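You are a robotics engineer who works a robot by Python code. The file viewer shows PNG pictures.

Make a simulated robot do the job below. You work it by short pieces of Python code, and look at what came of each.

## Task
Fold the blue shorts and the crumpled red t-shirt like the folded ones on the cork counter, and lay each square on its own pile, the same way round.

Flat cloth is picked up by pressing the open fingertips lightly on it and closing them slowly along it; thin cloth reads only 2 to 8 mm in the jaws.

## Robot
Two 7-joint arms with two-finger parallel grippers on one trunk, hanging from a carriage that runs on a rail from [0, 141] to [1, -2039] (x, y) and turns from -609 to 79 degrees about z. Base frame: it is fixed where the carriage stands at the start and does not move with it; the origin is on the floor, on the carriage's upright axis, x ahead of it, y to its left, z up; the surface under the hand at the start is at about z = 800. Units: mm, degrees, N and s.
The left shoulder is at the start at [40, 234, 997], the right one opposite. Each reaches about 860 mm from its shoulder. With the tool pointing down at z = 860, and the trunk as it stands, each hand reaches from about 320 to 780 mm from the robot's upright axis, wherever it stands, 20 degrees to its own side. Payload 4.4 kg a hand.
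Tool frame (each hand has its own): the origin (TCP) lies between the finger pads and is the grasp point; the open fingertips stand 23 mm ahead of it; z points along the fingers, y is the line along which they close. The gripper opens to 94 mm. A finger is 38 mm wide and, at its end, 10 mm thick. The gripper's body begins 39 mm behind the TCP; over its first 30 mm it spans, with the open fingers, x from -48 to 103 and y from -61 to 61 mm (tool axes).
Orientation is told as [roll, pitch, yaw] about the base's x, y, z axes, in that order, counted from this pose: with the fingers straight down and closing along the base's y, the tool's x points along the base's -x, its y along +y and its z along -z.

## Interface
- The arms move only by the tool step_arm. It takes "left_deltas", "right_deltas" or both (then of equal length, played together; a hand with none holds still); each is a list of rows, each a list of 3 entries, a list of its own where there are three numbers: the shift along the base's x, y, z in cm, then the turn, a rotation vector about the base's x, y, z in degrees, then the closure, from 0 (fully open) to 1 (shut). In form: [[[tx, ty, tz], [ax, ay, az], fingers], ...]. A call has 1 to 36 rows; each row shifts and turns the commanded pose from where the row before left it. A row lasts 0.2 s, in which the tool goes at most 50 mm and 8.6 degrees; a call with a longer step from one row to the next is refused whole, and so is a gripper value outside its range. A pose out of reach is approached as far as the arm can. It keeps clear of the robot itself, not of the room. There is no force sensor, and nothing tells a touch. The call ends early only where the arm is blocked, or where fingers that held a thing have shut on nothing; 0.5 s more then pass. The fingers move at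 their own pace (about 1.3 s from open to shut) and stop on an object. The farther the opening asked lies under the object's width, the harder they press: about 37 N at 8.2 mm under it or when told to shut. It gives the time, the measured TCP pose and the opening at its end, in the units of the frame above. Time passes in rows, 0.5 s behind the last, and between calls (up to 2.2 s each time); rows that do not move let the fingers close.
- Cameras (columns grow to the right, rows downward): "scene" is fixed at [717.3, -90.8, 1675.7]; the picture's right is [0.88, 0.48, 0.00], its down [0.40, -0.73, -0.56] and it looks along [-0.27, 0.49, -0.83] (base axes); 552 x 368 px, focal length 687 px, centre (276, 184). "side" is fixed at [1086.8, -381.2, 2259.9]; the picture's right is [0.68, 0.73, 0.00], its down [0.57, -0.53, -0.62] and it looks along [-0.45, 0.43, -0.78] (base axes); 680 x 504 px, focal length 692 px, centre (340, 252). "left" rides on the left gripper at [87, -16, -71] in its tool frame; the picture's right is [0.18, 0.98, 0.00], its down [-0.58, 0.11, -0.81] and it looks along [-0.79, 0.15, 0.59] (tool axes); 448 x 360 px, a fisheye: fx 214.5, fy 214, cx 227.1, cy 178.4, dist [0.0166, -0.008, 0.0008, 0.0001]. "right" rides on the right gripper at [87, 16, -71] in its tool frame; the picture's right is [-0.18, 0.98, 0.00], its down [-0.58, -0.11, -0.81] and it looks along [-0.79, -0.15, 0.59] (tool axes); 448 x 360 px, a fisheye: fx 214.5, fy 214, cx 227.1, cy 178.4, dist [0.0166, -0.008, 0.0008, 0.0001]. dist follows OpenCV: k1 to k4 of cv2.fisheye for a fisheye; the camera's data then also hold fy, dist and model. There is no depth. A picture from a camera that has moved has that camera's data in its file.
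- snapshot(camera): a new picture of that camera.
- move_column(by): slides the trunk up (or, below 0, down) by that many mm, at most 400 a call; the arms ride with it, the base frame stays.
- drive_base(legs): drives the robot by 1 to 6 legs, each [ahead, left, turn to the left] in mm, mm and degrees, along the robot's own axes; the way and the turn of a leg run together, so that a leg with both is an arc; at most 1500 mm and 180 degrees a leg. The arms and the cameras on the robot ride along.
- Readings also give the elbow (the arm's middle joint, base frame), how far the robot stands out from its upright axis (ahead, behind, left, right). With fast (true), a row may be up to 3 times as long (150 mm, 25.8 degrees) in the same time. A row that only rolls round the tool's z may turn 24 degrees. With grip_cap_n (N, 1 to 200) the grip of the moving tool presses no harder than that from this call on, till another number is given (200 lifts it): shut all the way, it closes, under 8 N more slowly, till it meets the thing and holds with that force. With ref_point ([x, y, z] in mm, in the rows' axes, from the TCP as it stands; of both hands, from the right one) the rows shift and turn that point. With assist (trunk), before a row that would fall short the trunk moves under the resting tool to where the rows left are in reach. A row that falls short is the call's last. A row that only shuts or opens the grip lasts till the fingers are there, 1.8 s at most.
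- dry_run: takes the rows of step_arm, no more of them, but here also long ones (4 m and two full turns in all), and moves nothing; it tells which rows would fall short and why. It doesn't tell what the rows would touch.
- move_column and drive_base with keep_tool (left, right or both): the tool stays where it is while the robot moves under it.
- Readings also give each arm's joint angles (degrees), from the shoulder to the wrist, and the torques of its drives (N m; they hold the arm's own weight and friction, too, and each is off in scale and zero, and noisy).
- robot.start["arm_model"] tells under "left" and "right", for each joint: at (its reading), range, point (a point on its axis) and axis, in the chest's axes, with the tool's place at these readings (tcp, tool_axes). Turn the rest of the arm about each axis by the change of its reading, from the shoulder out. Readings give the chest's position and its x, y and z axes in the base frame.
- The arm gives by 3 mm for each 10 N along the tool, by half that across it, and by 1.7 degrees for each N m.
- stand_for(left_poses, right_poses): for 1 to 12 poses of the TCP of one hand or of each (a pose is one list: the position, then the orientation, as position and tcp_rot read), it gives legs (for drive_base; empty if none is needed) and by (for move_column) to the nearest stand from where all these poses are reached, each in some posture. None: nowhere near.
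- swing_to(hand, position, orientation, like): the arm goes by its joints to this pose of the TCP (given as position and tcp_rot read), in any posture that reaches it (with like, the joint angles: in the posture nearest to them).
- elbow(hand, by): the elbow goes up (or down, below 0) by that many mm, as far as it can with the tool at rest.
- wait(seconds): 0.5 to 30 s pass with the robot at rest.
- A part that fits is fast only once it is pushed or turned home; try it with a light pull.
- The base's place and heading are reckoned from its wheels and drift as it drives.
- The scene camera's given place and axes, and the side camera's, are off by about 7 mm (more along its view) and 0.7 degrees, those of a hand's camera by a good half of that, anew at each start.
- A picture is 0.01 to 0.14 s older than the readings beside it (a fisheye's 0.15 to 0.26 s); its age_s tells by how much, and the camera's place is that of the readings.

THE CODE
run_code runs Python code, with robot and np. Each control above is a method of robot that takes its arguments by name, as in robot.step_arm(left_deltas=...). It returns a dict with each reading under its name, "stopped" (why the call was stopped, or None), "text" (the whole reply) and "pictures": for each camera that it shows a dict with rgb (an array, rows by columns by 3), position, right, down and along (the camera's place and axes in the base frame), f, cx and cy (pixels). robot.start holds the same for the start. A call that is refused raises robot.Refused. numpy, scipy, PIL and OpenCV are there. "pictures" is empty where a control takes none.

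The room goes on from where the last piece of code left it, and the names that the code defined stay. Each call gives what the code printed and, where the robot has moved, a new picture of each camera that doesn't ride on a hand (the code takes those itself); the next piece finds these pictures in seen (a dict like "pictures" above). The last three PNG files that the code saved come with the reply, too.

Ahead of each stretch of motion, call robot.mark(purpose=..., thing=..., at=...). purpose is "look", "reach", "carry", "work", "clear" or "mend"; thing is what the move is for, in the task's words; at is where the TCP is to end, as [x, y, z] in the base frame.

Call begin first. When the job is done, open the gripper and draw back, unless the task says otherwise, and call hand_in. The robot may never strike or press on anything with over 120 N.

Request:
begin()

```text
The code runs in /workdir/runs/start0.
time_s: 0.0
left_position: [392.8, 445.8, 1013.3]
left_tcp_rot: [0.0, -0.1, 0.0]
left_opening: 94.0
left_joint angles: [148.2, -12.2, 126.5, 111.3, 36.7, 62.6, 114.4]
left_joint torques: [13.38, -2.38, -4.8, -5.94, -0.08, -0.01, 0.05]
left_elbow: [251.0, 180.0, 1303.0]
right_position: [621.5, 13.5, 1143.2]
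right_tcp_rot: [0.1, -0.2, -0.1]
right_opening: 94.0
right_joint angles: [121.7, -16.8, -132.4, 11.1, -34.3, 110.9, -153.1]
right_joint torques: [20.56, 5.08, -0.32, -6.19, 0.12, 0.04, -0.03]
right_elbow: [350.0, -104.0, 1164.0]
trunk travel left (down, up): [-294.0, 476.0]
robot x, y, heading: [-1.9, 1.0, 0.3]
stands out: [670.0, 90.0, 510.0, 310.0]
chest position: [0.0, 0.0, 996.8]
chest axes: [[1.0, 0.0, 0.0], [0.0, 1.0, 0.0], [0.0, 0.0, 1.0]]
at 0 s; pictures: scene, side
```

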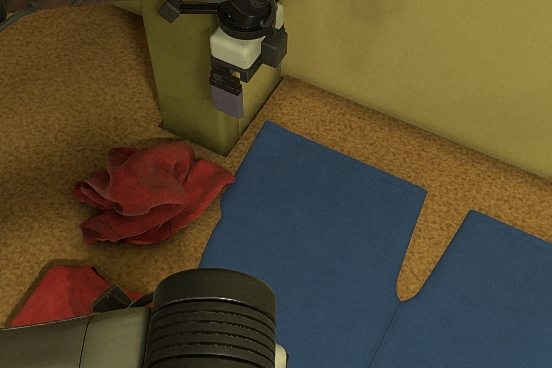

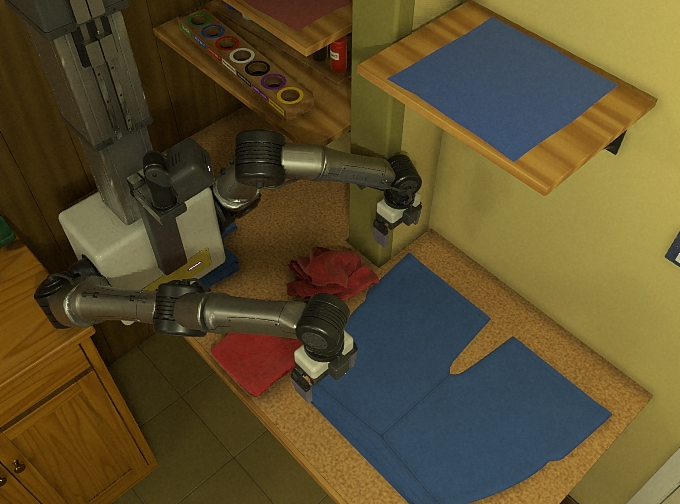

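```python
import numpy as np, cv2, json
from PIL import Image
print(robot.start.keys())
print(robot.start['text'])
print(json.dumps(robot.start['arm_model'],default=str))
def save(p,name,s=2):
    im=Image.fromarray(np.asarray(p['rgb']).astype(np.uint8))
    im=im.resize((int(im.width*s),int(im.height*s)),Image.LANCZOS); im.save(name)
P={}
for c in ['scene','side','left','right']:
    r=robot.snapshot(camera=c)
    P[c]=r['pictures'][c]
    print(c,{k:v for k,v in P[c].items() if k!='rgb'})
save(P['side'],'side.png',2.5);save(P['left'],'left.png',2.5);save(P['right'],'right.png',2.5)
```

```text
dict_keys(['stopped', 'text', 'time_s', 'left_position', 'left_tcp_rot', 'left_opening', 'left_joint angles', 'left_joint torques', 'left_elbow', 'right_position', 'right_tcp_rot', 'right_opening', 'right_joint angles', 'right_joint torques', 'right_elbow', 'trunk travel left (down, up)', 'robot x, y, heading', 'stands out', 'chest position', 'chest axes', 'pictures', 'arm_model'])
time_s: 0.0
left_position: [392.8, 445.8, 1013.3]
left_tcp_rot: [0.0, -0.1, 0.0]
left_opening: 94.0
left_joint angles: [148.2, -12.2, 126.5, 111.3, 36.7, 62.6, 114.4]
left_joint torques: [13.38, -2.38, -4.8, -5.94, -0.08, -0.01, 0.05]
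left_elbow: [251.0, 180.0, 1303.0]
right_position: [621.5, 13.5, 1143.2]
right_tcp_rot: [0.1, -0.2, -0.1]
right_opening: 94.0
right_joint angles: [121.7, -16.8, -132.4, 11.1, -34.3, 110.9, -153.1]
right_joint torques: [20.56, 5.08, -0.32, -6.19, 0.12, 0.04, -0.03]
right_elbow: [350.0, -104.0, 1164.0]
trunk travel left (down, up): [-294.0, 476.0]
robot x, y, heading: [-1.9, 1.0, 0.3]
stands out: [670.0, 90.0, 510.0, 310.0]
chest position: [0.0, 0.0, 996.8]
chest axes: [[1.0, 0.0, 0.0], [0.0, 1.0, 0.0], [0.0, 0.0, 1.0]]
{"left": {"at": [148.23, -12.19, 126.51, 111.34, 36.73, 62.57, 114.4], "range": [[-66.0, 170.0], [-23.0, 147.0], [-147.0, 147.0], [2.0, 144.0], [-164.0, 164.0], [-115.0, 115.0], [-172.0, 172.0]], "point": [[40.0, 161.4, 0.0], [40.0, 234.3, 0.0], [97.8, 210.6, 93.4], [251.3, 179.8, 305.9], [311.3, 266.8, 280.3], [392.6, 445.8, 178.6], [392.7, 445.9, 123.6]], "axis": [[0.0, -1.0, 0.0], [-0.8502, 0.0, 0.5265], [-0.5146, 0.2112, -0.831], [-0.6172, 0.5815, 0.53], [-0.367, -0.8086, 0.4598], [-0.9109, 0.4127, -0.0013], [-0.0016, -0.0003, 1.0]], "slides": [false, false, false, false, false, false, false], "tcp": [392.8, 445.9, 16.6], "tool_axes": [[-1.0, -0.0004, -0.0016], [-0.0004, 1.0, 0.0003], [0.0016, 0.0003, -1.0]]}, "right": {"at": [121.7, -16.83, -132.42, 11.14, -34.26, 110.91, -153.13], "range": [[-66.0, 170.0], [-23.0, 147.0], [-147.0, 147.0], [2.0, 144.0], [-164.0, 164.0], [-115.0, 115.0], [-172.0, 172.0]], "point": [[40.0, -161.4, 0.0], [40.0, -234.4, 0.0], [131.5, -201.8, 56.5], [350.4, -103.8, 166.9], [436.7, -79.9, 228.6], [620.9, 13.2, 308.5], [621.1, 13.3, 253.5]], "axis": [[0.0, -1.0, 0.0], [0.5255, 0.0, -0.8508], [0.8144, 0.2896, 0.503], [-0.5541, 0.6456, 0.5254], [0.8323, 0.4207, 0.3609], [-0.4512, 0.8924, 0.0004], [0.0037, 0.0024, -1.0]], "slides":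 [false, false, false, false, false, false, false], "tcp": [621.5, 13.6, 146.5], "tool_axes": [[-1.0, 0.0009, -0.0037], [0.0009, 1.0, 0.0024], [0.0037, 0.0024, -1.0]]}}
scene {'position': array([ 717.3,  -90.8, 1675.7]), 'right': array([0.8762, 0.482 , 0.    ]), 'down': array([ 0.3995, -0.7262, -0.5595]), 'along': array([-0.2696,  0.4902, -0.8288]), 'f': 686.7, 'cx': 276.0, 'cy': 184.0, 'age_s': 0.054}
side {'position': array([1086.8, -381.2, 2259.9]), 'right': array([0.6833, 0.7301, 0.    ]), 'down': array([ 0.5715, -0.5348, -0.6224]), 'along': array([-0.4545,  0.4253, -0.7827]), 'f': 692.4, 'cx': 340.0, 'cy': 252.0, 'age_s': 0.102}
left {'position': array([ 306.4,  429. , 1084.8]), 'right': array([-1.838e-01,  9.829e-01, -4.000e-04]), 'down': array([0.5799, 0.1088, 0.8075]), 'along': array([ 0.7938,  0.1482, -0.5899]), 'f': 214.5, 'cx': 227.1, 'cy': 178.4, 'fy': 214.0, 'dist': array([ 0.0166, -0.008 ,  0.0008,  0.0001]), 'model': 'fisheye', 'age_s': 0.192}
right {'position': array([ 534.7,   29. , 1214.6]), 'right': array([0.1857, 0.9826, 0.0028]), 'down': array([ 0.5779, -0.1116,  0.8085]), 'along': array([ 0.7946, -0.1486, -0.5885]), 'f': 214.5, 'cx': 227.1, 'cy': 178.4, 'fy': 214.0, 'dist': array([ 0.0166, -0.008 ,  0.0008,  0.0001]), 'model': 'fisheye', 'age_s': 0.228}
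at 0 s; pictures: side.png, left.png, right.png
```

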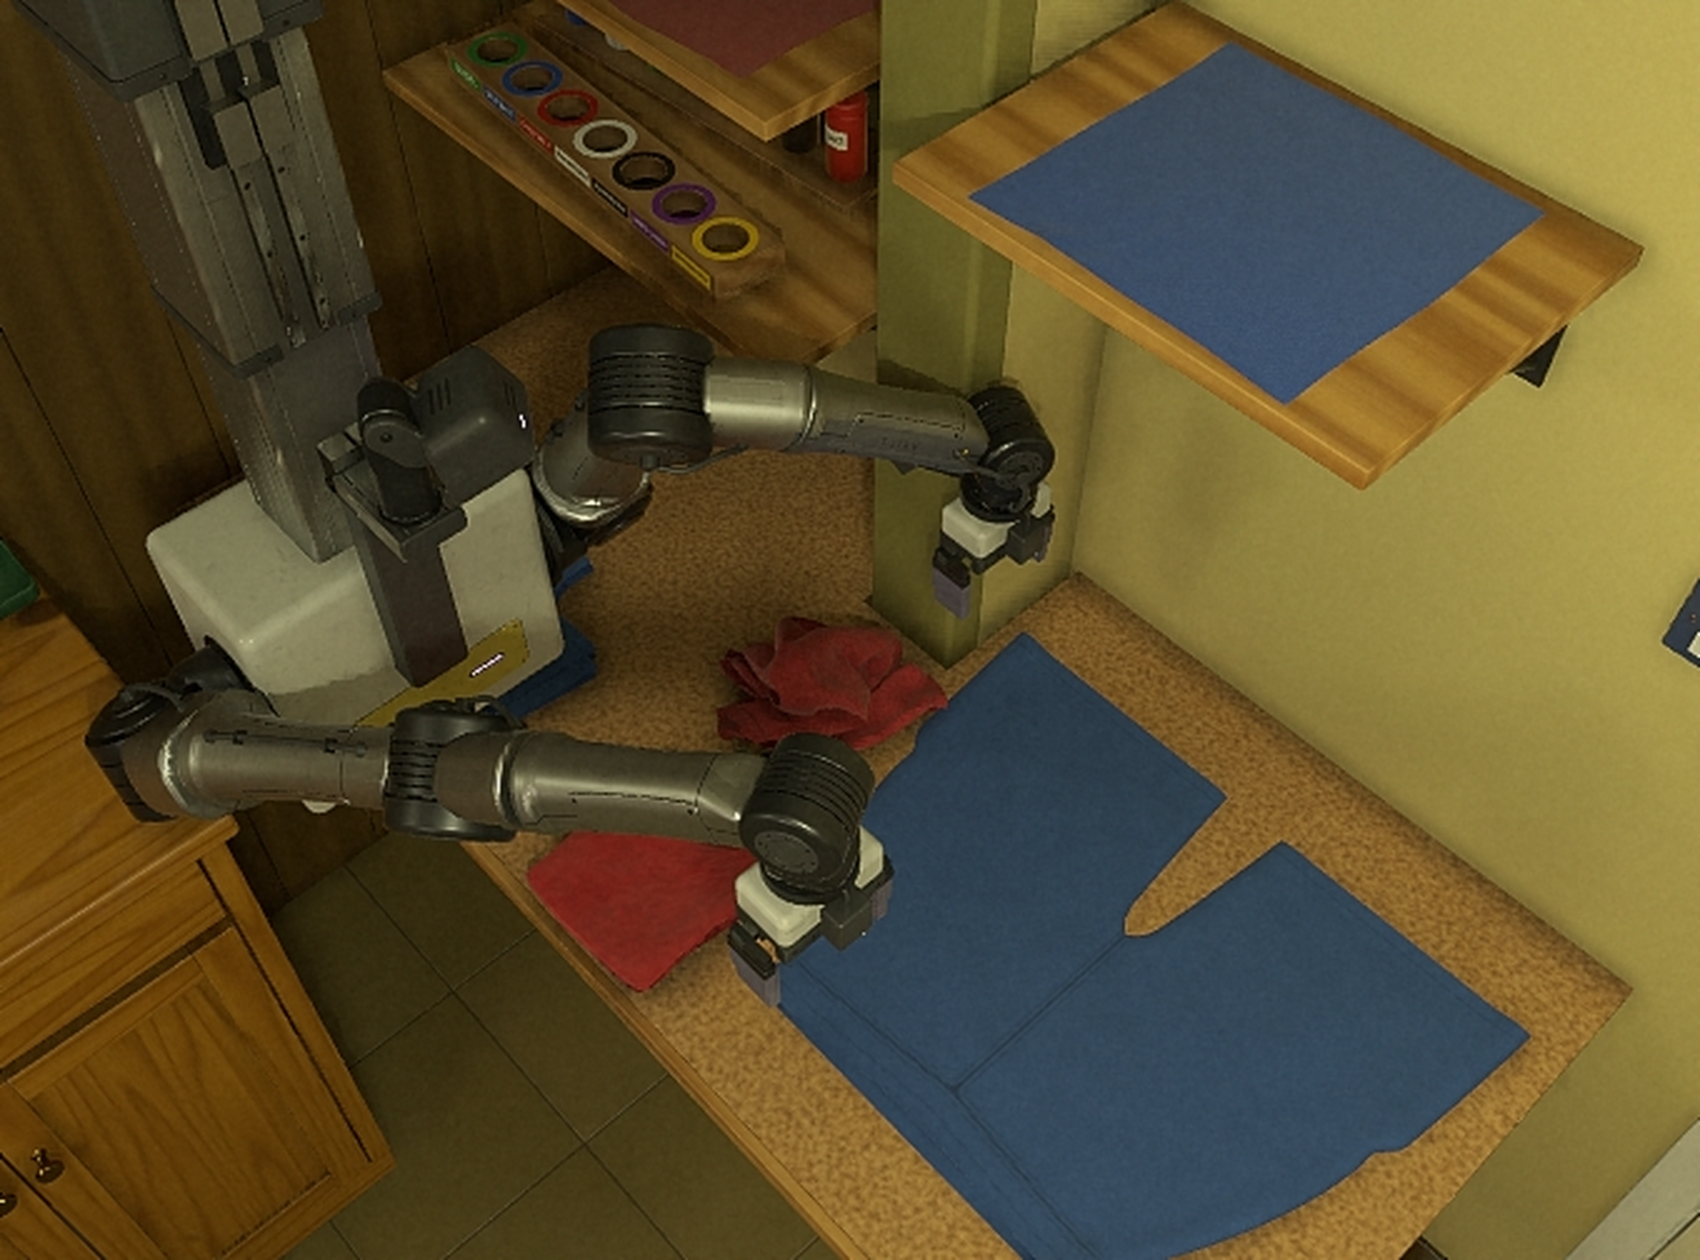

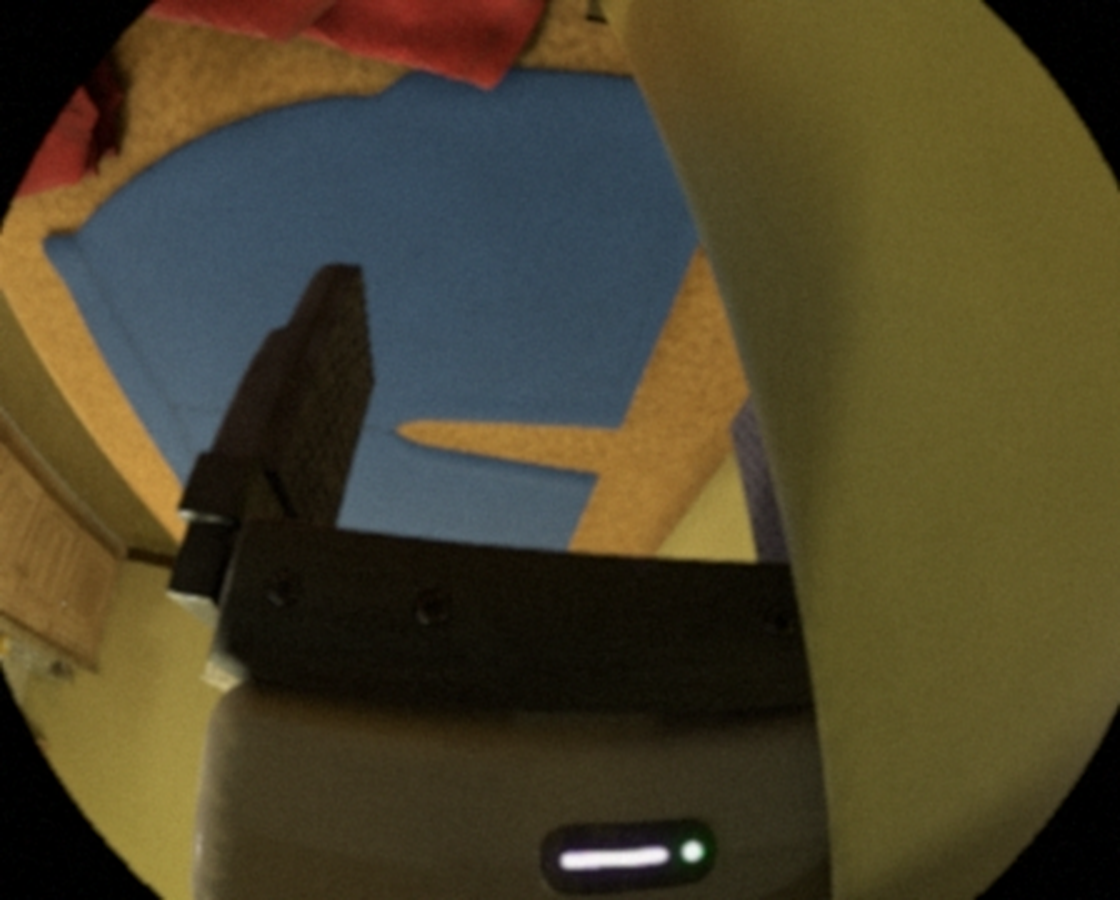

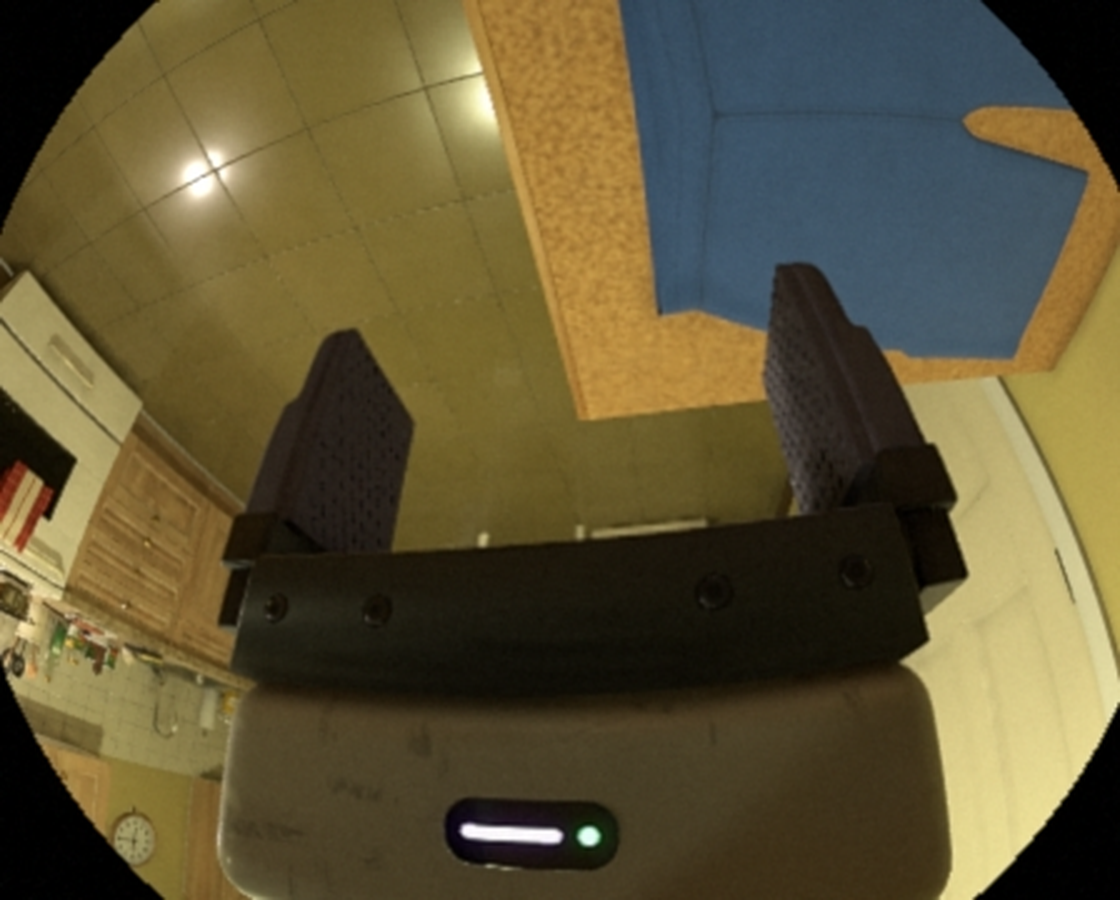

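```python
def ray(p,u,v):
    u=np.asarray(u,float);v=np.asarray(v,float)
    x=(u-p['cx'])/p['f'];y=(v-p['cy'])/p.get('fy',p['f'])
    if p.get('model')=='fisheye':
        rd=np.hypot(x,y);th=rd.copy();k=p['dist']
        for i in range(10):
            t2=th*th
            th=th-(th*(1+k[0]*t2+k[1]*t2**2+k[2]*t2**3+k[3]*t2**4)-rd)/(1+3*k[0]*t2+5*k[1]*t2**2+7*k[2]*t2**3+9*k[3]*t2**4)
        s=np.sin(th)/np.maximum(rd,1e-9)
        x,y,z=x*s,y*s,np.cos(th)
    else: z=np.ones_like(x)
    d=x[...,None]*p['right']+y[...,None]*p['down']+z[...,None]*p['along']
    return d/np.linalg.norm(d,axis=-1,keepdims=True)
def hit(p,u,v,z=800):
    d=ray(p,u,v);t=(z-p['position'][2])/d[...,2]
    return p['position']+t[...,None]*d
def proj(p,X):
    X=np.asarray(X,float)-p['position']
    x,y,z=X@p['right'],X@p['down'],X@p['along']
    if p.get('model')=='fisheye':
        r=np.hypot(x,y);th=np.arctan2(r,z);k=p['dist'];t2=th*th
        td=th*(1+k[0]*t2+k[1]*t2**2+k[2]*t2**3+k[3]*t2**4)
        s=td/np.maximum(r,1e-9)
        return np.stack([p['cx']+p['f']*x*s,p['cy']+p['fy']*y*s],-1)
    return np.stack([p['cx']+p['f']*x/z,p['cy']+p['f']*y/z],-1)
def tri(obs):
    A=np.zeros((3,3));b=np.zeros(3)
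    for p,u,v in obs:
        d=ray(p,u,v);M=np.eye(3)-np.outer(d,d);A+=M;b+=M@p['position']
    X=np.linalg.solve(A,b)
    return X.round(1),[round(float(np.linalg.norm(np.cross(ray(p,u,v),X-p['position']))),1) for p,u,v in obs]
def ortho(p,name=None,z=800,xr=(-500,1200),yr=(-100,900),s=1.0,grid=100,gain=1.0):
    xs=np.arange(xr[0],xr[1],1/s);ys=np.arange(yr[1],yr[0],-1/s)
    X,Y=np.meshgrid(xs,ys)
    uv=proj(p,np.stack([X,Y,np.full_like(X,z)],-1)).astype(np.float32)
    im=cv2.remap(np.asarray(p['rgb']).astype(np.uint8),uv[...,0],uv[...,1],cv2.INTER_CUBIC)
    im=np.clip(im*gain,0,255).astype(np.uint8)
    if grid:
        ov=im.copy()
        for x in range(int(np.ceil(xr[0]/grid))*grid,xr[1],grid):
            c=int((x-xr[0])*s);cv2.line(ov,(c,0),(c,im.shape[0]),(255,255,255),1)
        for y in range(int(np.ceil(yr[0]/grid))*grid,yr[1],grid):
            r=int((yr[1]-y)*s);cv2.line(ov,(0,r),(im.shape[1],r),(255,255,255),1)
        im=cv2.addWeighted(ov,0.3,im,0.7,0)
        for x in range(int(np.ceil(xr[0]/grid))*grid,xr[1],grid):
            c=int((x-xr[0])*s);cv2.putText(im,str(x),(c+2,12),0,0.42,(255,255,0),1)
        for y in range(int(np.ceil(yr[0]/grid))*grid,yr[1],grid):
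            r=int((yr[1]-y)*s);cv2.putText(im,str(y),(2,r-2),0,0.42,(255,255,0),1)
    if name: Image.fromarray(im).save(name)
    return im
ortho(P['side'],'o_side.png',gain=1.4);ortho(P['scene'],'o_scene.png',gain=1.4,xr=(-200,1000),yr=(0,900),s=1.3)
save(P['scene'],'scene.png',3)
```

```text
at 0 s; pictures: o_side.png, o_scene.png, scene.png
```

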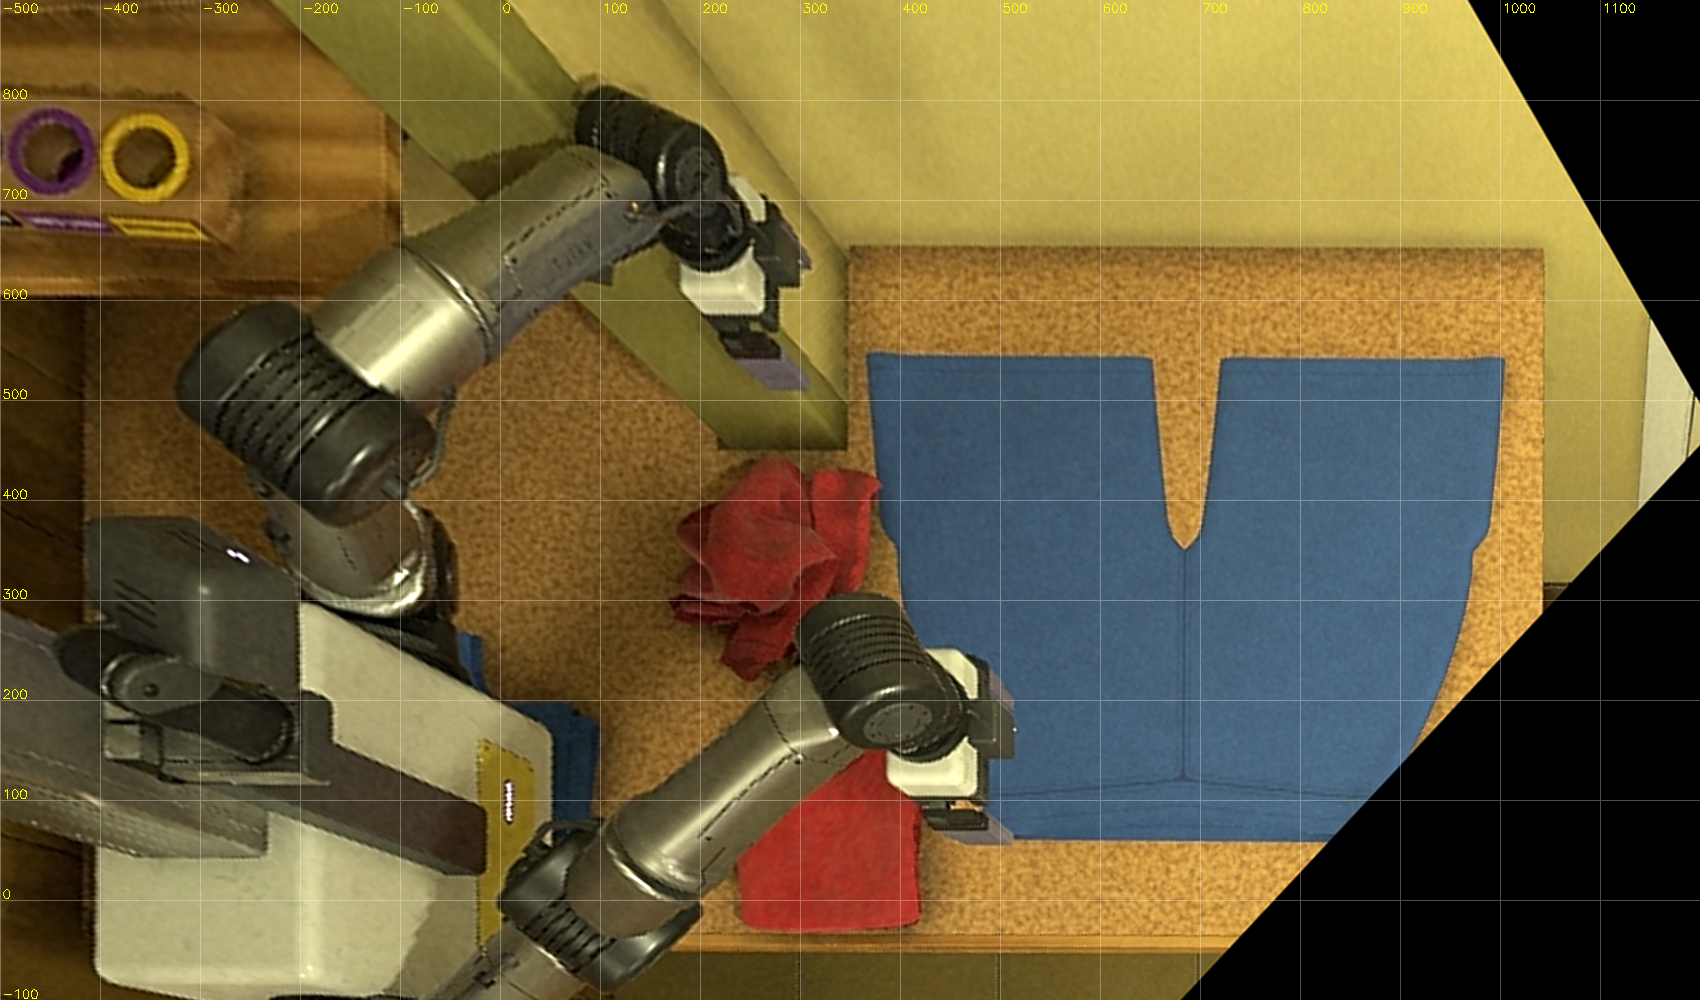

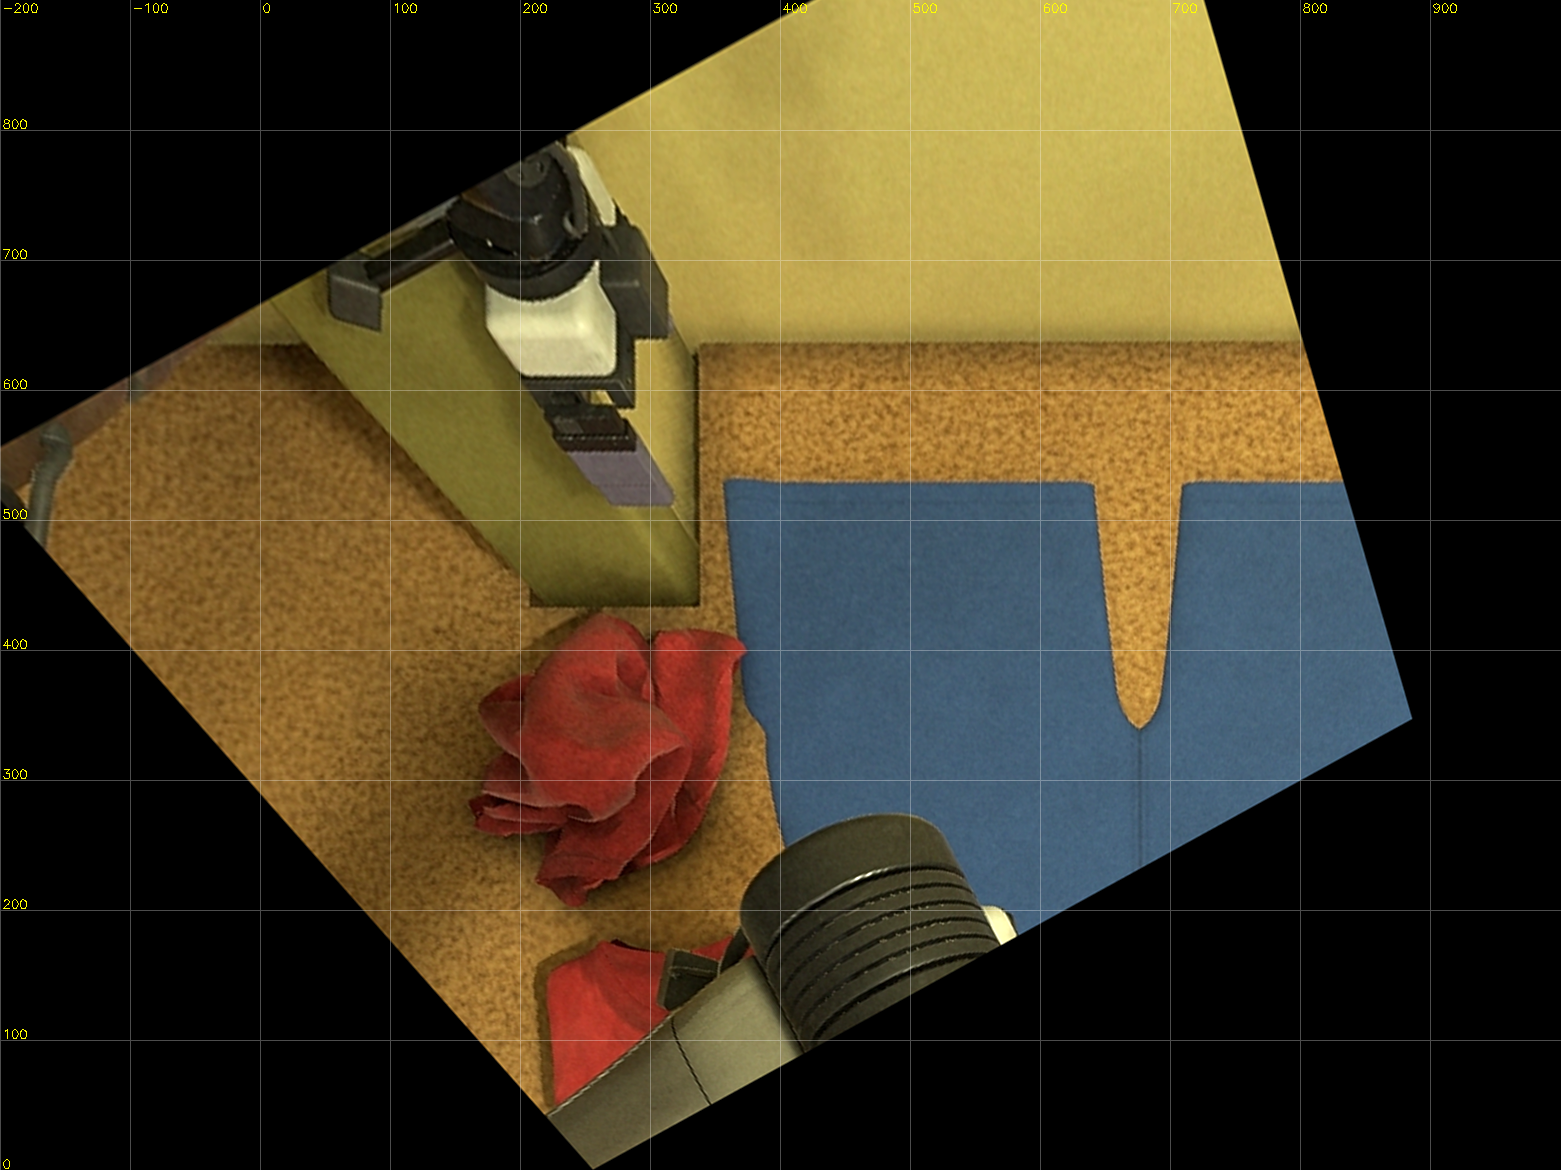

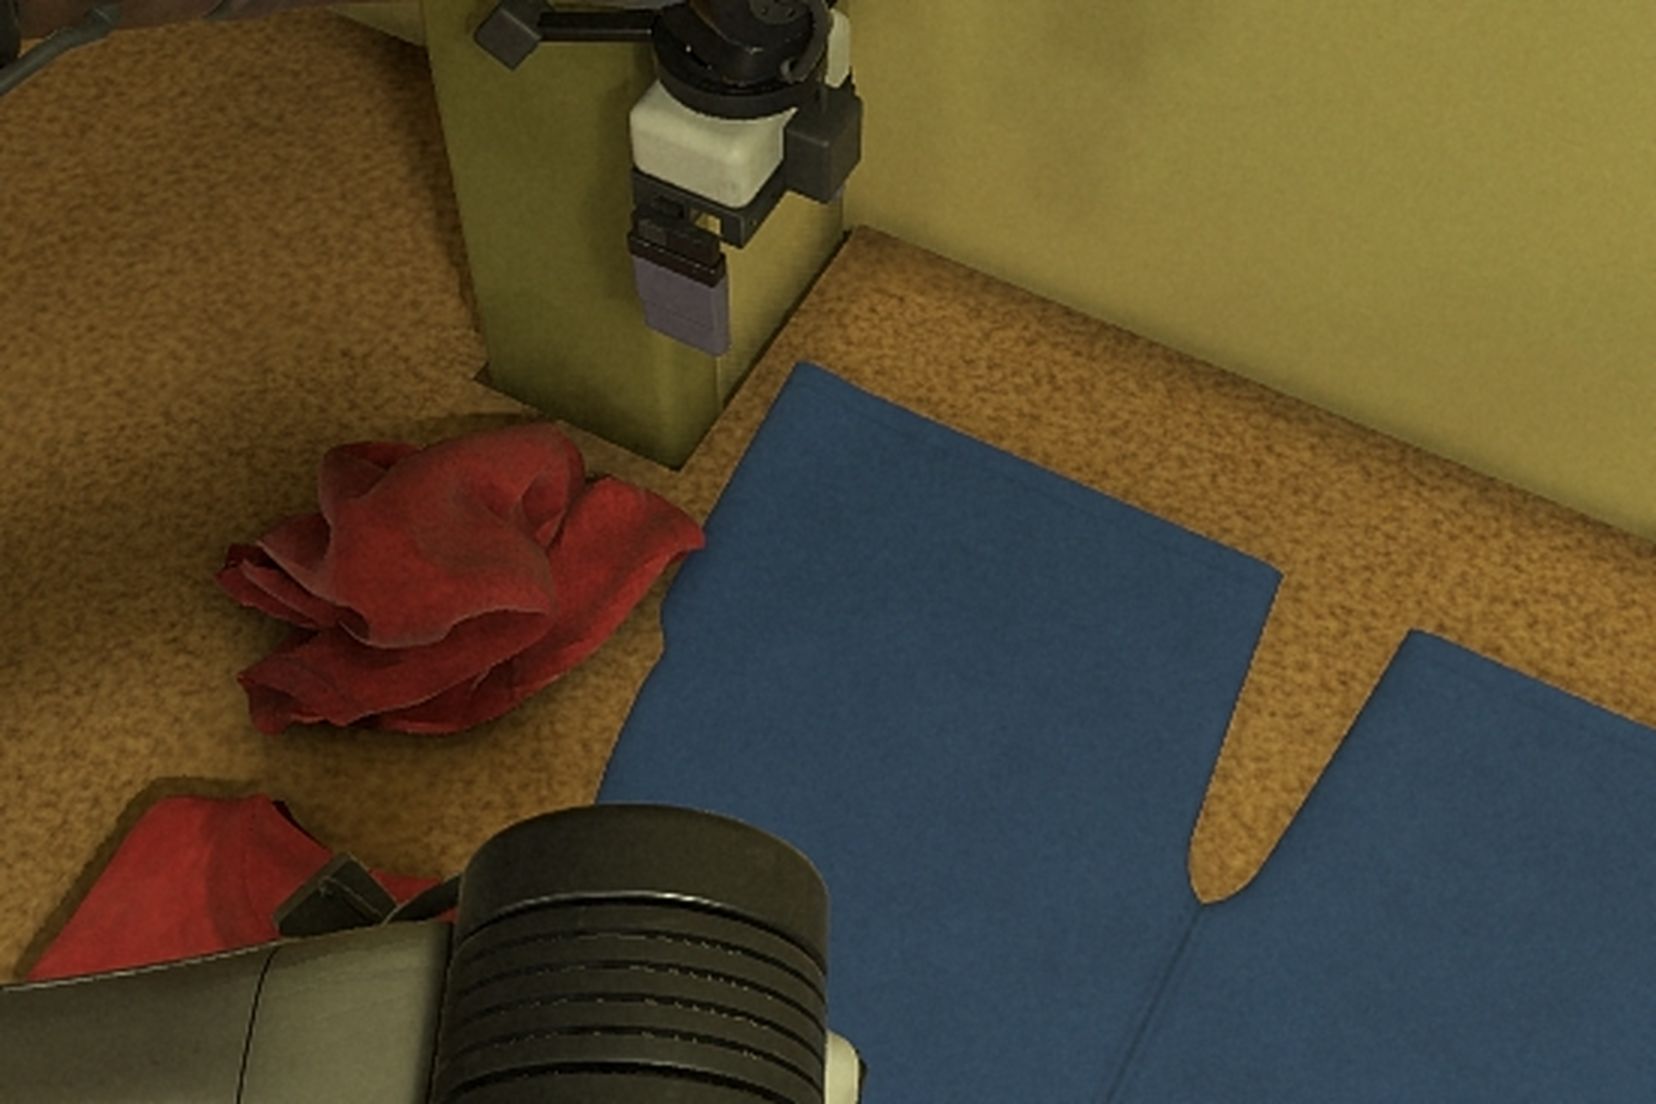

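```python
def hity(p,u,v,y):
    d=ray(p,u,v);t=(y-p['position'][1])/d[...,1]
    return (p['position']+t[...,None]*d).round(0)
S=P['side']
print('shelf far right',hity(S,1643/2.5,250/2.5,652), 'far left',hity(S,1175/2.5,3/2.5,652))
z=hity(S,1643/2.5,250/2.5,652)[2]
for uv in [(895,163),(1365,478),(1643,250),(1175,3)]: print(hit(S,uv[0]/2.5,uv[1]/2.5,z).round())
print('bracket',hity(S,1540/2.5,385/2.5,652))
print('upper left shelf')
for zz in [z,1200,1400]:
  print(zz,[hit(S,uv[0]/2.5,uv[1]/2.5,zz).round() for uv in [(768,125),(557,0),(878,60)]])
print('tape shelf')
for zz in [950,1000,1050,1100,1150]:
  print(zz,[hit(S,uv[0]/2.5,uv[1]/2.5,zz).round() for uv in [(385,72),(800,365),(875,318),(530,0)]])
print('cabinet foot',hit(S,393/2.5,1168/2.5,0).round())
for zz in [700,800,850,900]: print(zz,hit(S,237/2.5,822/2.5,zz).round(),hit(S,40/2.5,590/2.5,zz).round())
print('floor/wall',hit(S,275/2.5,915/2.5,0).round())
ortho(P['right'],'o_right.png',xr=(200,1200),yr=(-100,700),s=1.2)
ortho(P['left'],'o_left.png',xr=(100,1100),yr=(-100,700),s=1.2)
```

```text
shelf far right [ 772.  652. 1499.] far left [ 358.  652. 1498.]
[ 355.  347. 1499.]
[ 772.  339. 1499.]
[ 772.  652. 1499.]
[ 359.  651. 1499.]
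bracket [ 744.  652. 1354.]
upper left shelf
1499.0 [array([ 259.,  311., 1499.]), array([  22.,  298., 1499.]), array([ 255.,  426., 1499.])]
1200 [array([ -66.,  583., 1200.]), array([-396.,  565., 1200.]), array([ -72.,  744., 1200.])]
1400 [array([ 152.,  401., 1400.]), array([-116.,  386., 1400.]), array([ 147.,  531., 1400.])]
tape shelf
950 [array([-764.,  523.,  950.]), array([ 16., 545., 950.]), array([ 17., 659., 950.]), array([-771.,  761.,  950.])]
1000 [array([-693.,  488., 1000.]), array([  57.,  510., 1000.]), array([  58.,  619., 1000.]), array([-700.,  717., 1000.])]
1050 [array([-622.,  454., 1050.]), array([  98.,  474., 1050.]), array([  99.,  579., 1050.]), array([-629.,  674., 1050.])]
1100 [array([-552.,  419., 1100.]), array([ 139.,  439., 1100.]), array([ 139.,  539., 1100.]), array([-558.,  630., 1100.])]
1150 [array([-481.,  385., 1150.]), array([ 180.,  404., 1150.]), array([ 180.,  500., 1150.]), array([-487.,  587., 1150.])]
cabinet foot [  28. -228.    0.]
700 [ -73. -184.  700.] [-512. -186.  700.]
800 [   2. -197.  800.] [-409. -199.  800.]
850 [  39. -203.  850.] [-358. -205.  850.]
900 [  76. -210.  900.] [-307. -211.  900.]
floor/wall [-413. -139.    0.]
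at 0 s; pictures: o_right.png, o_left.png
```

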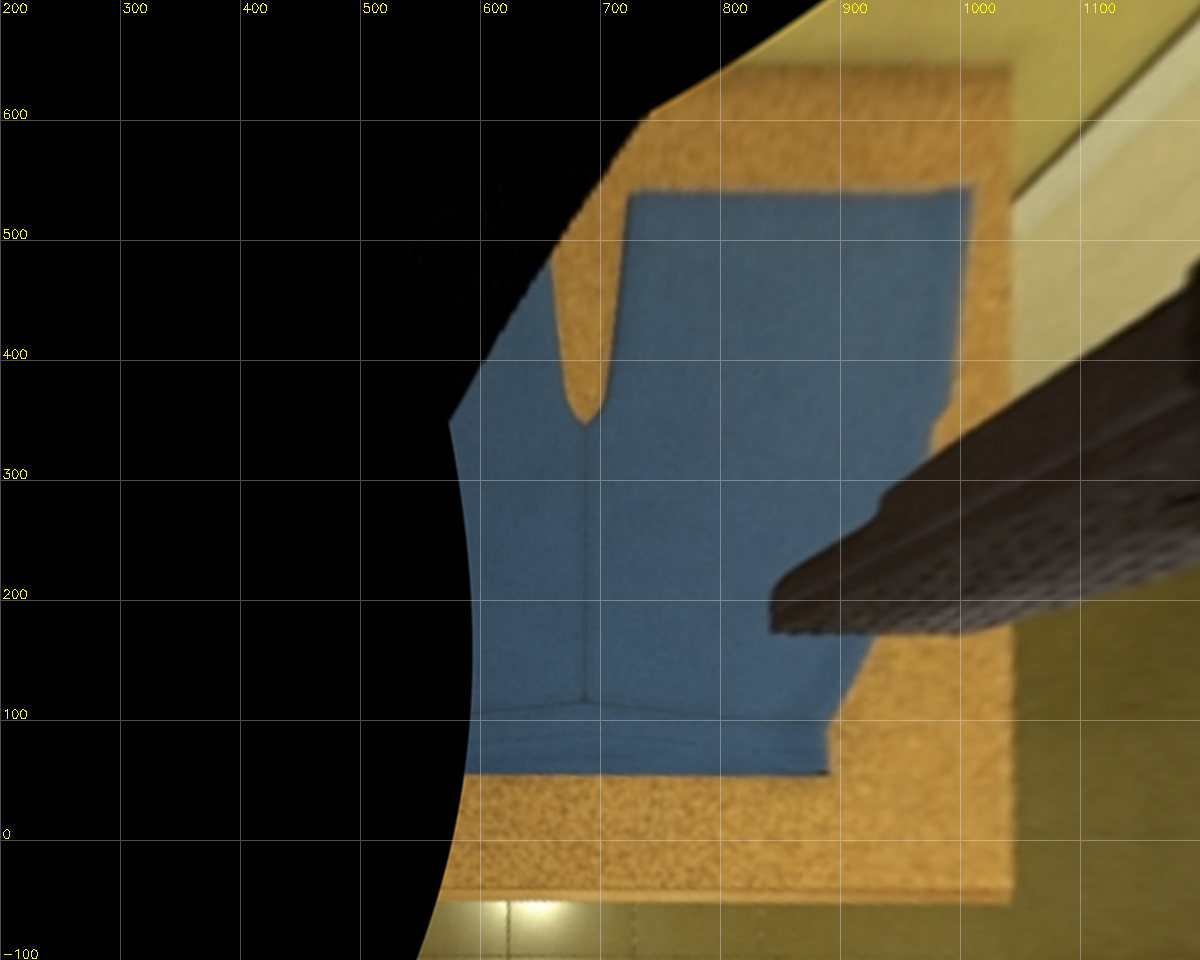

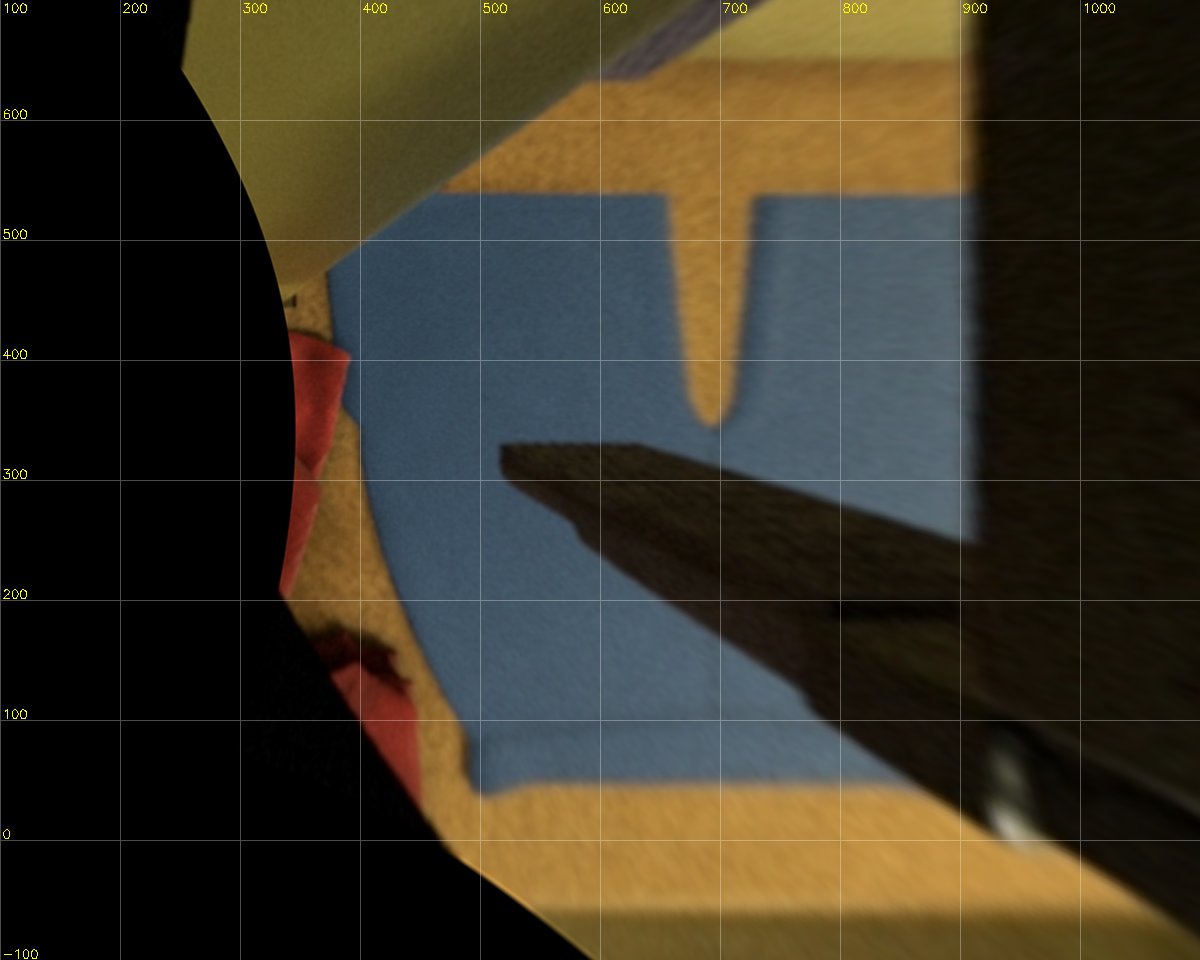

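```python
ortho(S,'o_cab.png',z=840,xr=(-600,400),yr=(-700,300),s=1.2,gain=1.5)
from scipy.spatial.transform import Rotation as Rot
AM=robot.start['arm_model']
def fk(hand,q,chest=(0,0,996.8),head=0.0):
    m=AM[hand];pts=np.array(m['point'],float);ax=np.array(m['axis'],float)
    R=np.eye(3);t=np.zeros(3);out=[];axs=[]
    for i in range(7):
        p=R@pts[i]+t;a=R@ax[i];a/=np.linalg.norm(a);out.append(p);axs.append(a)
        Ri=Rot.from_rotvec(a*np.radians(q[i]-m['at'][i])).as_matrix()
        R=Ri@R;t=Ri@(t-p)+p
    tcp=R@np.array(m['tcp'])+t;TA=R@np.array(m['tool_axes']).T
    H=Rot.from_euler('z',head,degrees=True).as_matrix()
    return (H@np.array(out).T).T+chest,H@tcp+chest,H@TA,(H@np.array(axs).T).T
print(fk('left',robot.start['left_joint angles'])[:3])
print(fk('left',[0]*7)[:3])
print(fk('right',[0]*7)[:3])
im=Image.fromarray(S['rgb'][180:400,30:330]).resize((1500,1100),Image.LANCZOS);im=Image.fromarray(np.clip(np.array(im)*1.6,0,255).astype(np.uint8));im.save('crop.png')
```

```text
(array([[  40.        ,  161.4       ,  996.8       ],
       [  40.        ,  234.3       ,  996.8       ],
       [  97.84671569,  210.58083   , 1090.16620619],
       [ 251.45176028,  179.73837074, 1302.58412677],
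       [ 311.47727967,  266.73645087, 1277.03748168],
       [ 392.82586695,  445.77863597, 1175.45065526],
       [ 392.88630278,  445.89973196, 1120.45063995]]), array([ 392.9092239 ,  445.94082607, 1013.45060357]), array([[-1.00000096e+00,  1.58529629e-04,  8.79803885e-04],
       [ 1.58651839e-04,  9.99999878e-01,  6.83685640e-04],
       [-8.79575642e-04,  6.84464549e-04, -1.00000070e+00]]))
(array([[ 40.        , 161.4       , 996.8       ],
       [ 40.        , 234.3       , 996.8       ],
       [ 40.03642756, 234.32713691, 884.43413358],
       [ 71.31753571, 234.33984246, 622.34897163],
       [ 40.05011422, 234.34629708, 518.20144016],
       [ 40.00025795, 234.3901403 , 296.85651568],
       [ 39.92984546, 234.36677258, 241.8563839 ]]), array([ 39.87924921, 234.33501131, 134.85635385]), array([[-1.00000133e+00,  1.45924797e-04,  1.92721267e-04],
       [ 1.45445643e-04,  1.00000011e+00,  2.80233300e-06],
       [-1.92600864e-04,  3.47045160e-06, -1.00000131e+00]]))
(array([[  40.        , -161.4       ,  996.8       ],
       [  40.        , -234.4       ,  996.8       ],
       [  39.99031638, -234.33222844,  884.42893916],
       [  71.25760019, -234.30438634,  622.26157623],
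       [  39.98702053, -234.32840681,  518.10813044],
       [  39.97175237, -234.32424452,  296.79102818],
       [  39.98709976, -234.29937271,  241.7905814 ]]), array([  39.9868554 , -234.2602702 ,  134.78942033]), array([[-1.00000725e+00, -4.73364209e-05, -4.02151529e-05],
       [-5.62149941e-05,  1.00000328e+00, -3.83291870e-05],
       [ 3.80572290e-05, -4.16570042e-05, -1.00000972e+00]]))
at 0 s; pictures: o_cab.png, crop.png
```

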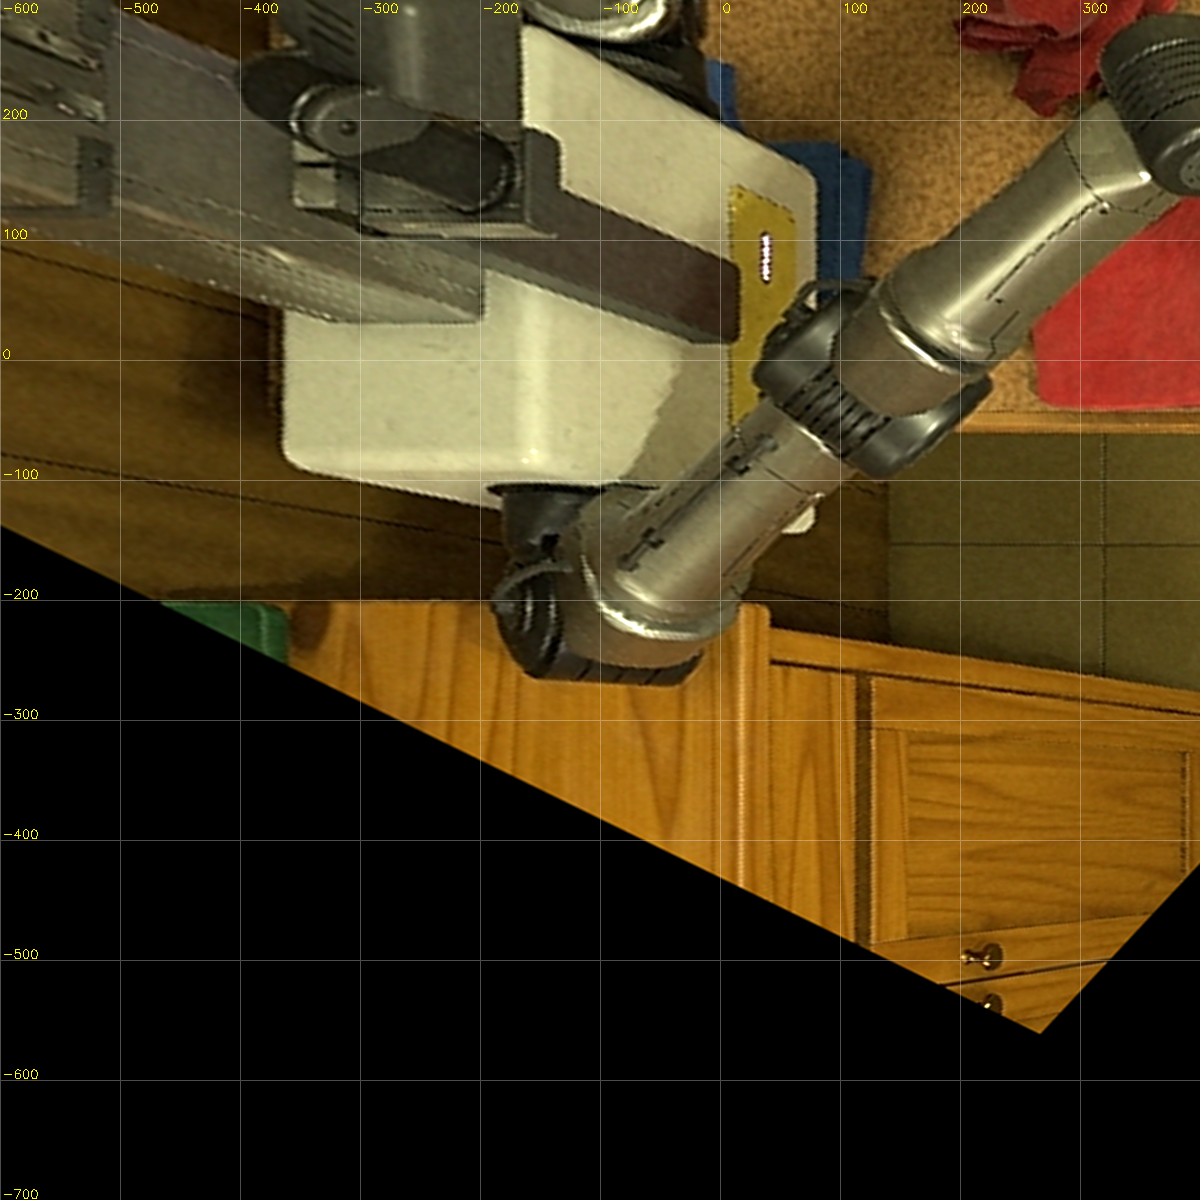

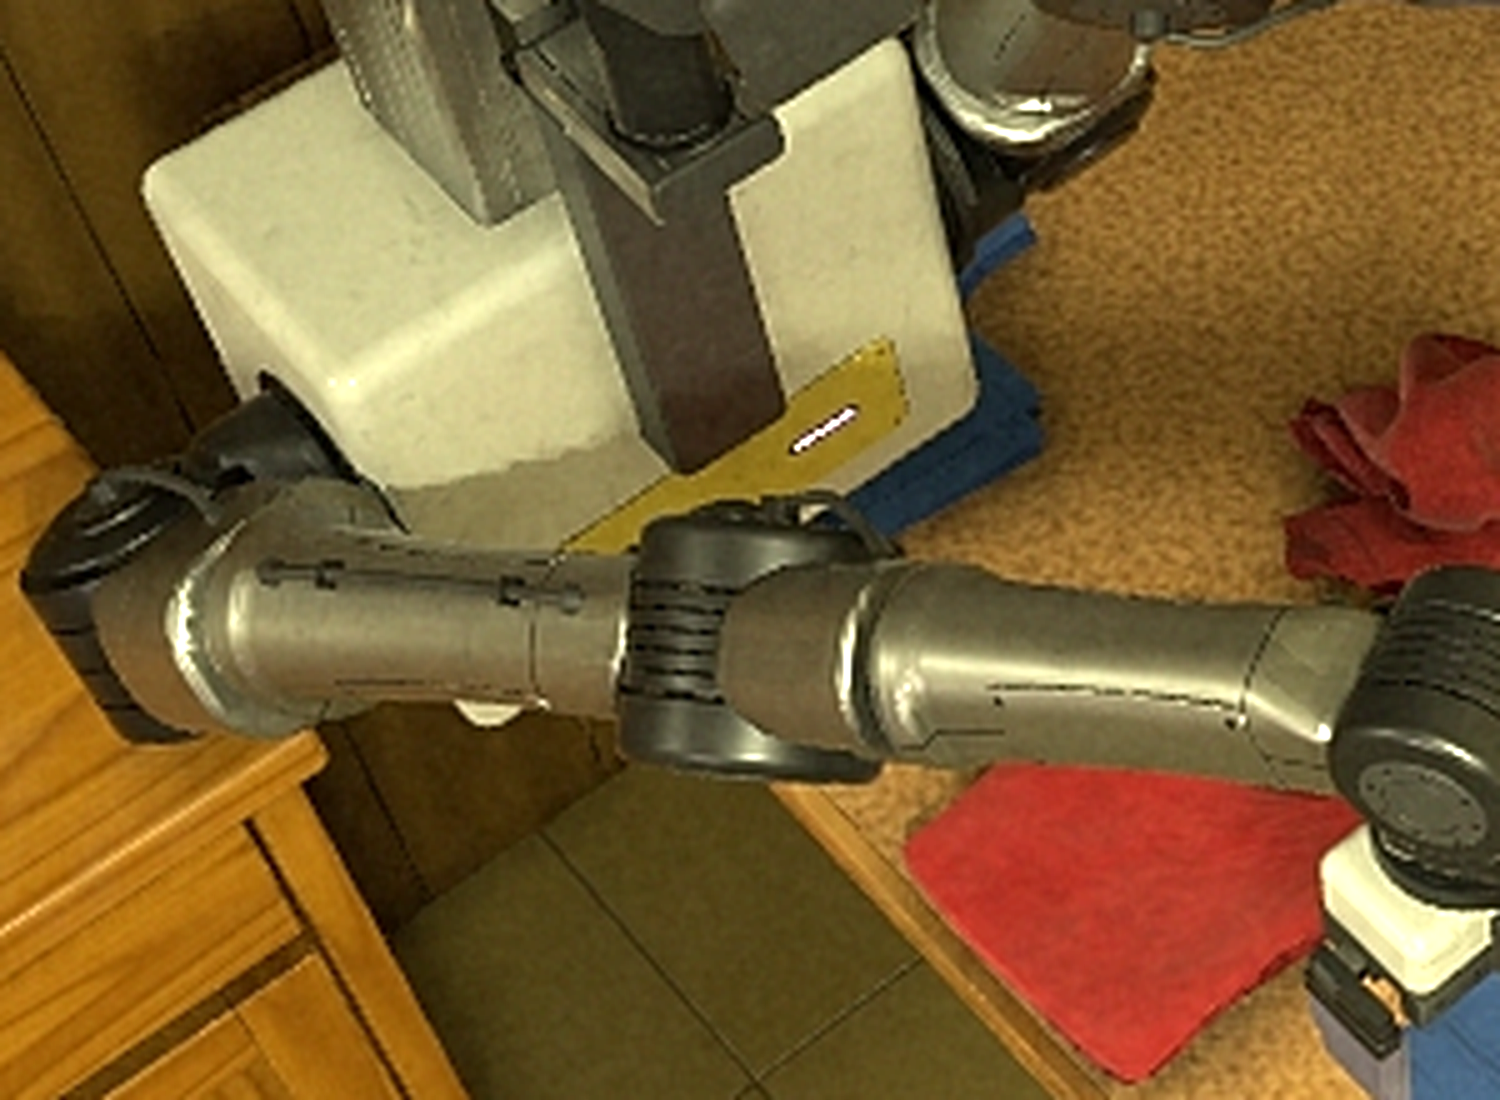

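```python
def hitx(p,u,v,x):
    d=ray(p,u,v);t=(x-p['position'][0])/d[...,0]
    return (p['position']+t[...,None]*d).round(0)
print('trunk low corner',hitx(S,225,261,88),hitx(S,128,324,88))
ST={}
def show(r):
    ST.update({k:v for k,v in r.items() if k not in('pictures','text')})
    print('t',r.get('time_s'),'stopped',r.get('stopped'))
    for h in('left','right'):
        if h+'_position' in r: print(h,np.round(r[h+'_position'],1),np.round(r[h+'_tcp_rot'],1),'open',r[h+'_opening'],'q',np.round(r[h+'_joint angles']),'elbow',r[h+'_elbow'])
    print('base',r.get('robot x, y, heading'),'chest',r.get('chest position'))
    return r
robot.mark(purpose='look',thing='the folded shorts and t-shirts on the cork counter',at=[-140,250,1093])
r=show(robot.move_column(by=80))
r=show(robot.drive_base(legs=[[0,-340,0]]))
A1={c:robot.snapshot(camera=c)['pictures'][c] for c in['scene','side','left','right']}
save(A1['left'],'left.png',2.5);ortho(A1['side'],'o_side.png',gain=1.5,xr=(-450,550),yr=(-150,550),s=1.6)
```

```text
trunk low corner [ 88. 148. 851.] [  88. -140.  859.]
t 1.5 stopped None
left [ 392.2  445.8 1092.9] [ 0.  -0.1  0. ] open 94.0 q [148. -12. 126. 111.  37.  63. 114.] elbow [251.0, 180.0, 1382.0]
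right [ 621.3   13.7 1222.6] [ 0.2 -0.2 -0.1] open 94.0 q [ 122.  -17. -129.   11.  -37.  111. -153.] elbow [350.0, -104.0, 1243.0]
base [-1.9, 1.0, 0.3] chest [-0.2, -0.1, 1076.5]
t 3.8 stopped None
left [ 392.7  104.2 1093.5] [ 0.1 -0.1  0. ] open 94.0 q [148. -12. 126. 111.  37.  63. 114.] elbow [251.0, -163.0, 1382.0]
right [ 621.3 -328.  1223.1] [ 0.2 -0.2  0. ] open 94.0 q [ 122.  -17. -129.   11.  -37.  111. -153.] elbow [350.0, -446.0, 1243.0]
base [2.4, -340.5, -0.0] chest [-0.0, -341.9, 1076.5]
at 4 s; pictures: scene, side, left.png, o_side.png
```

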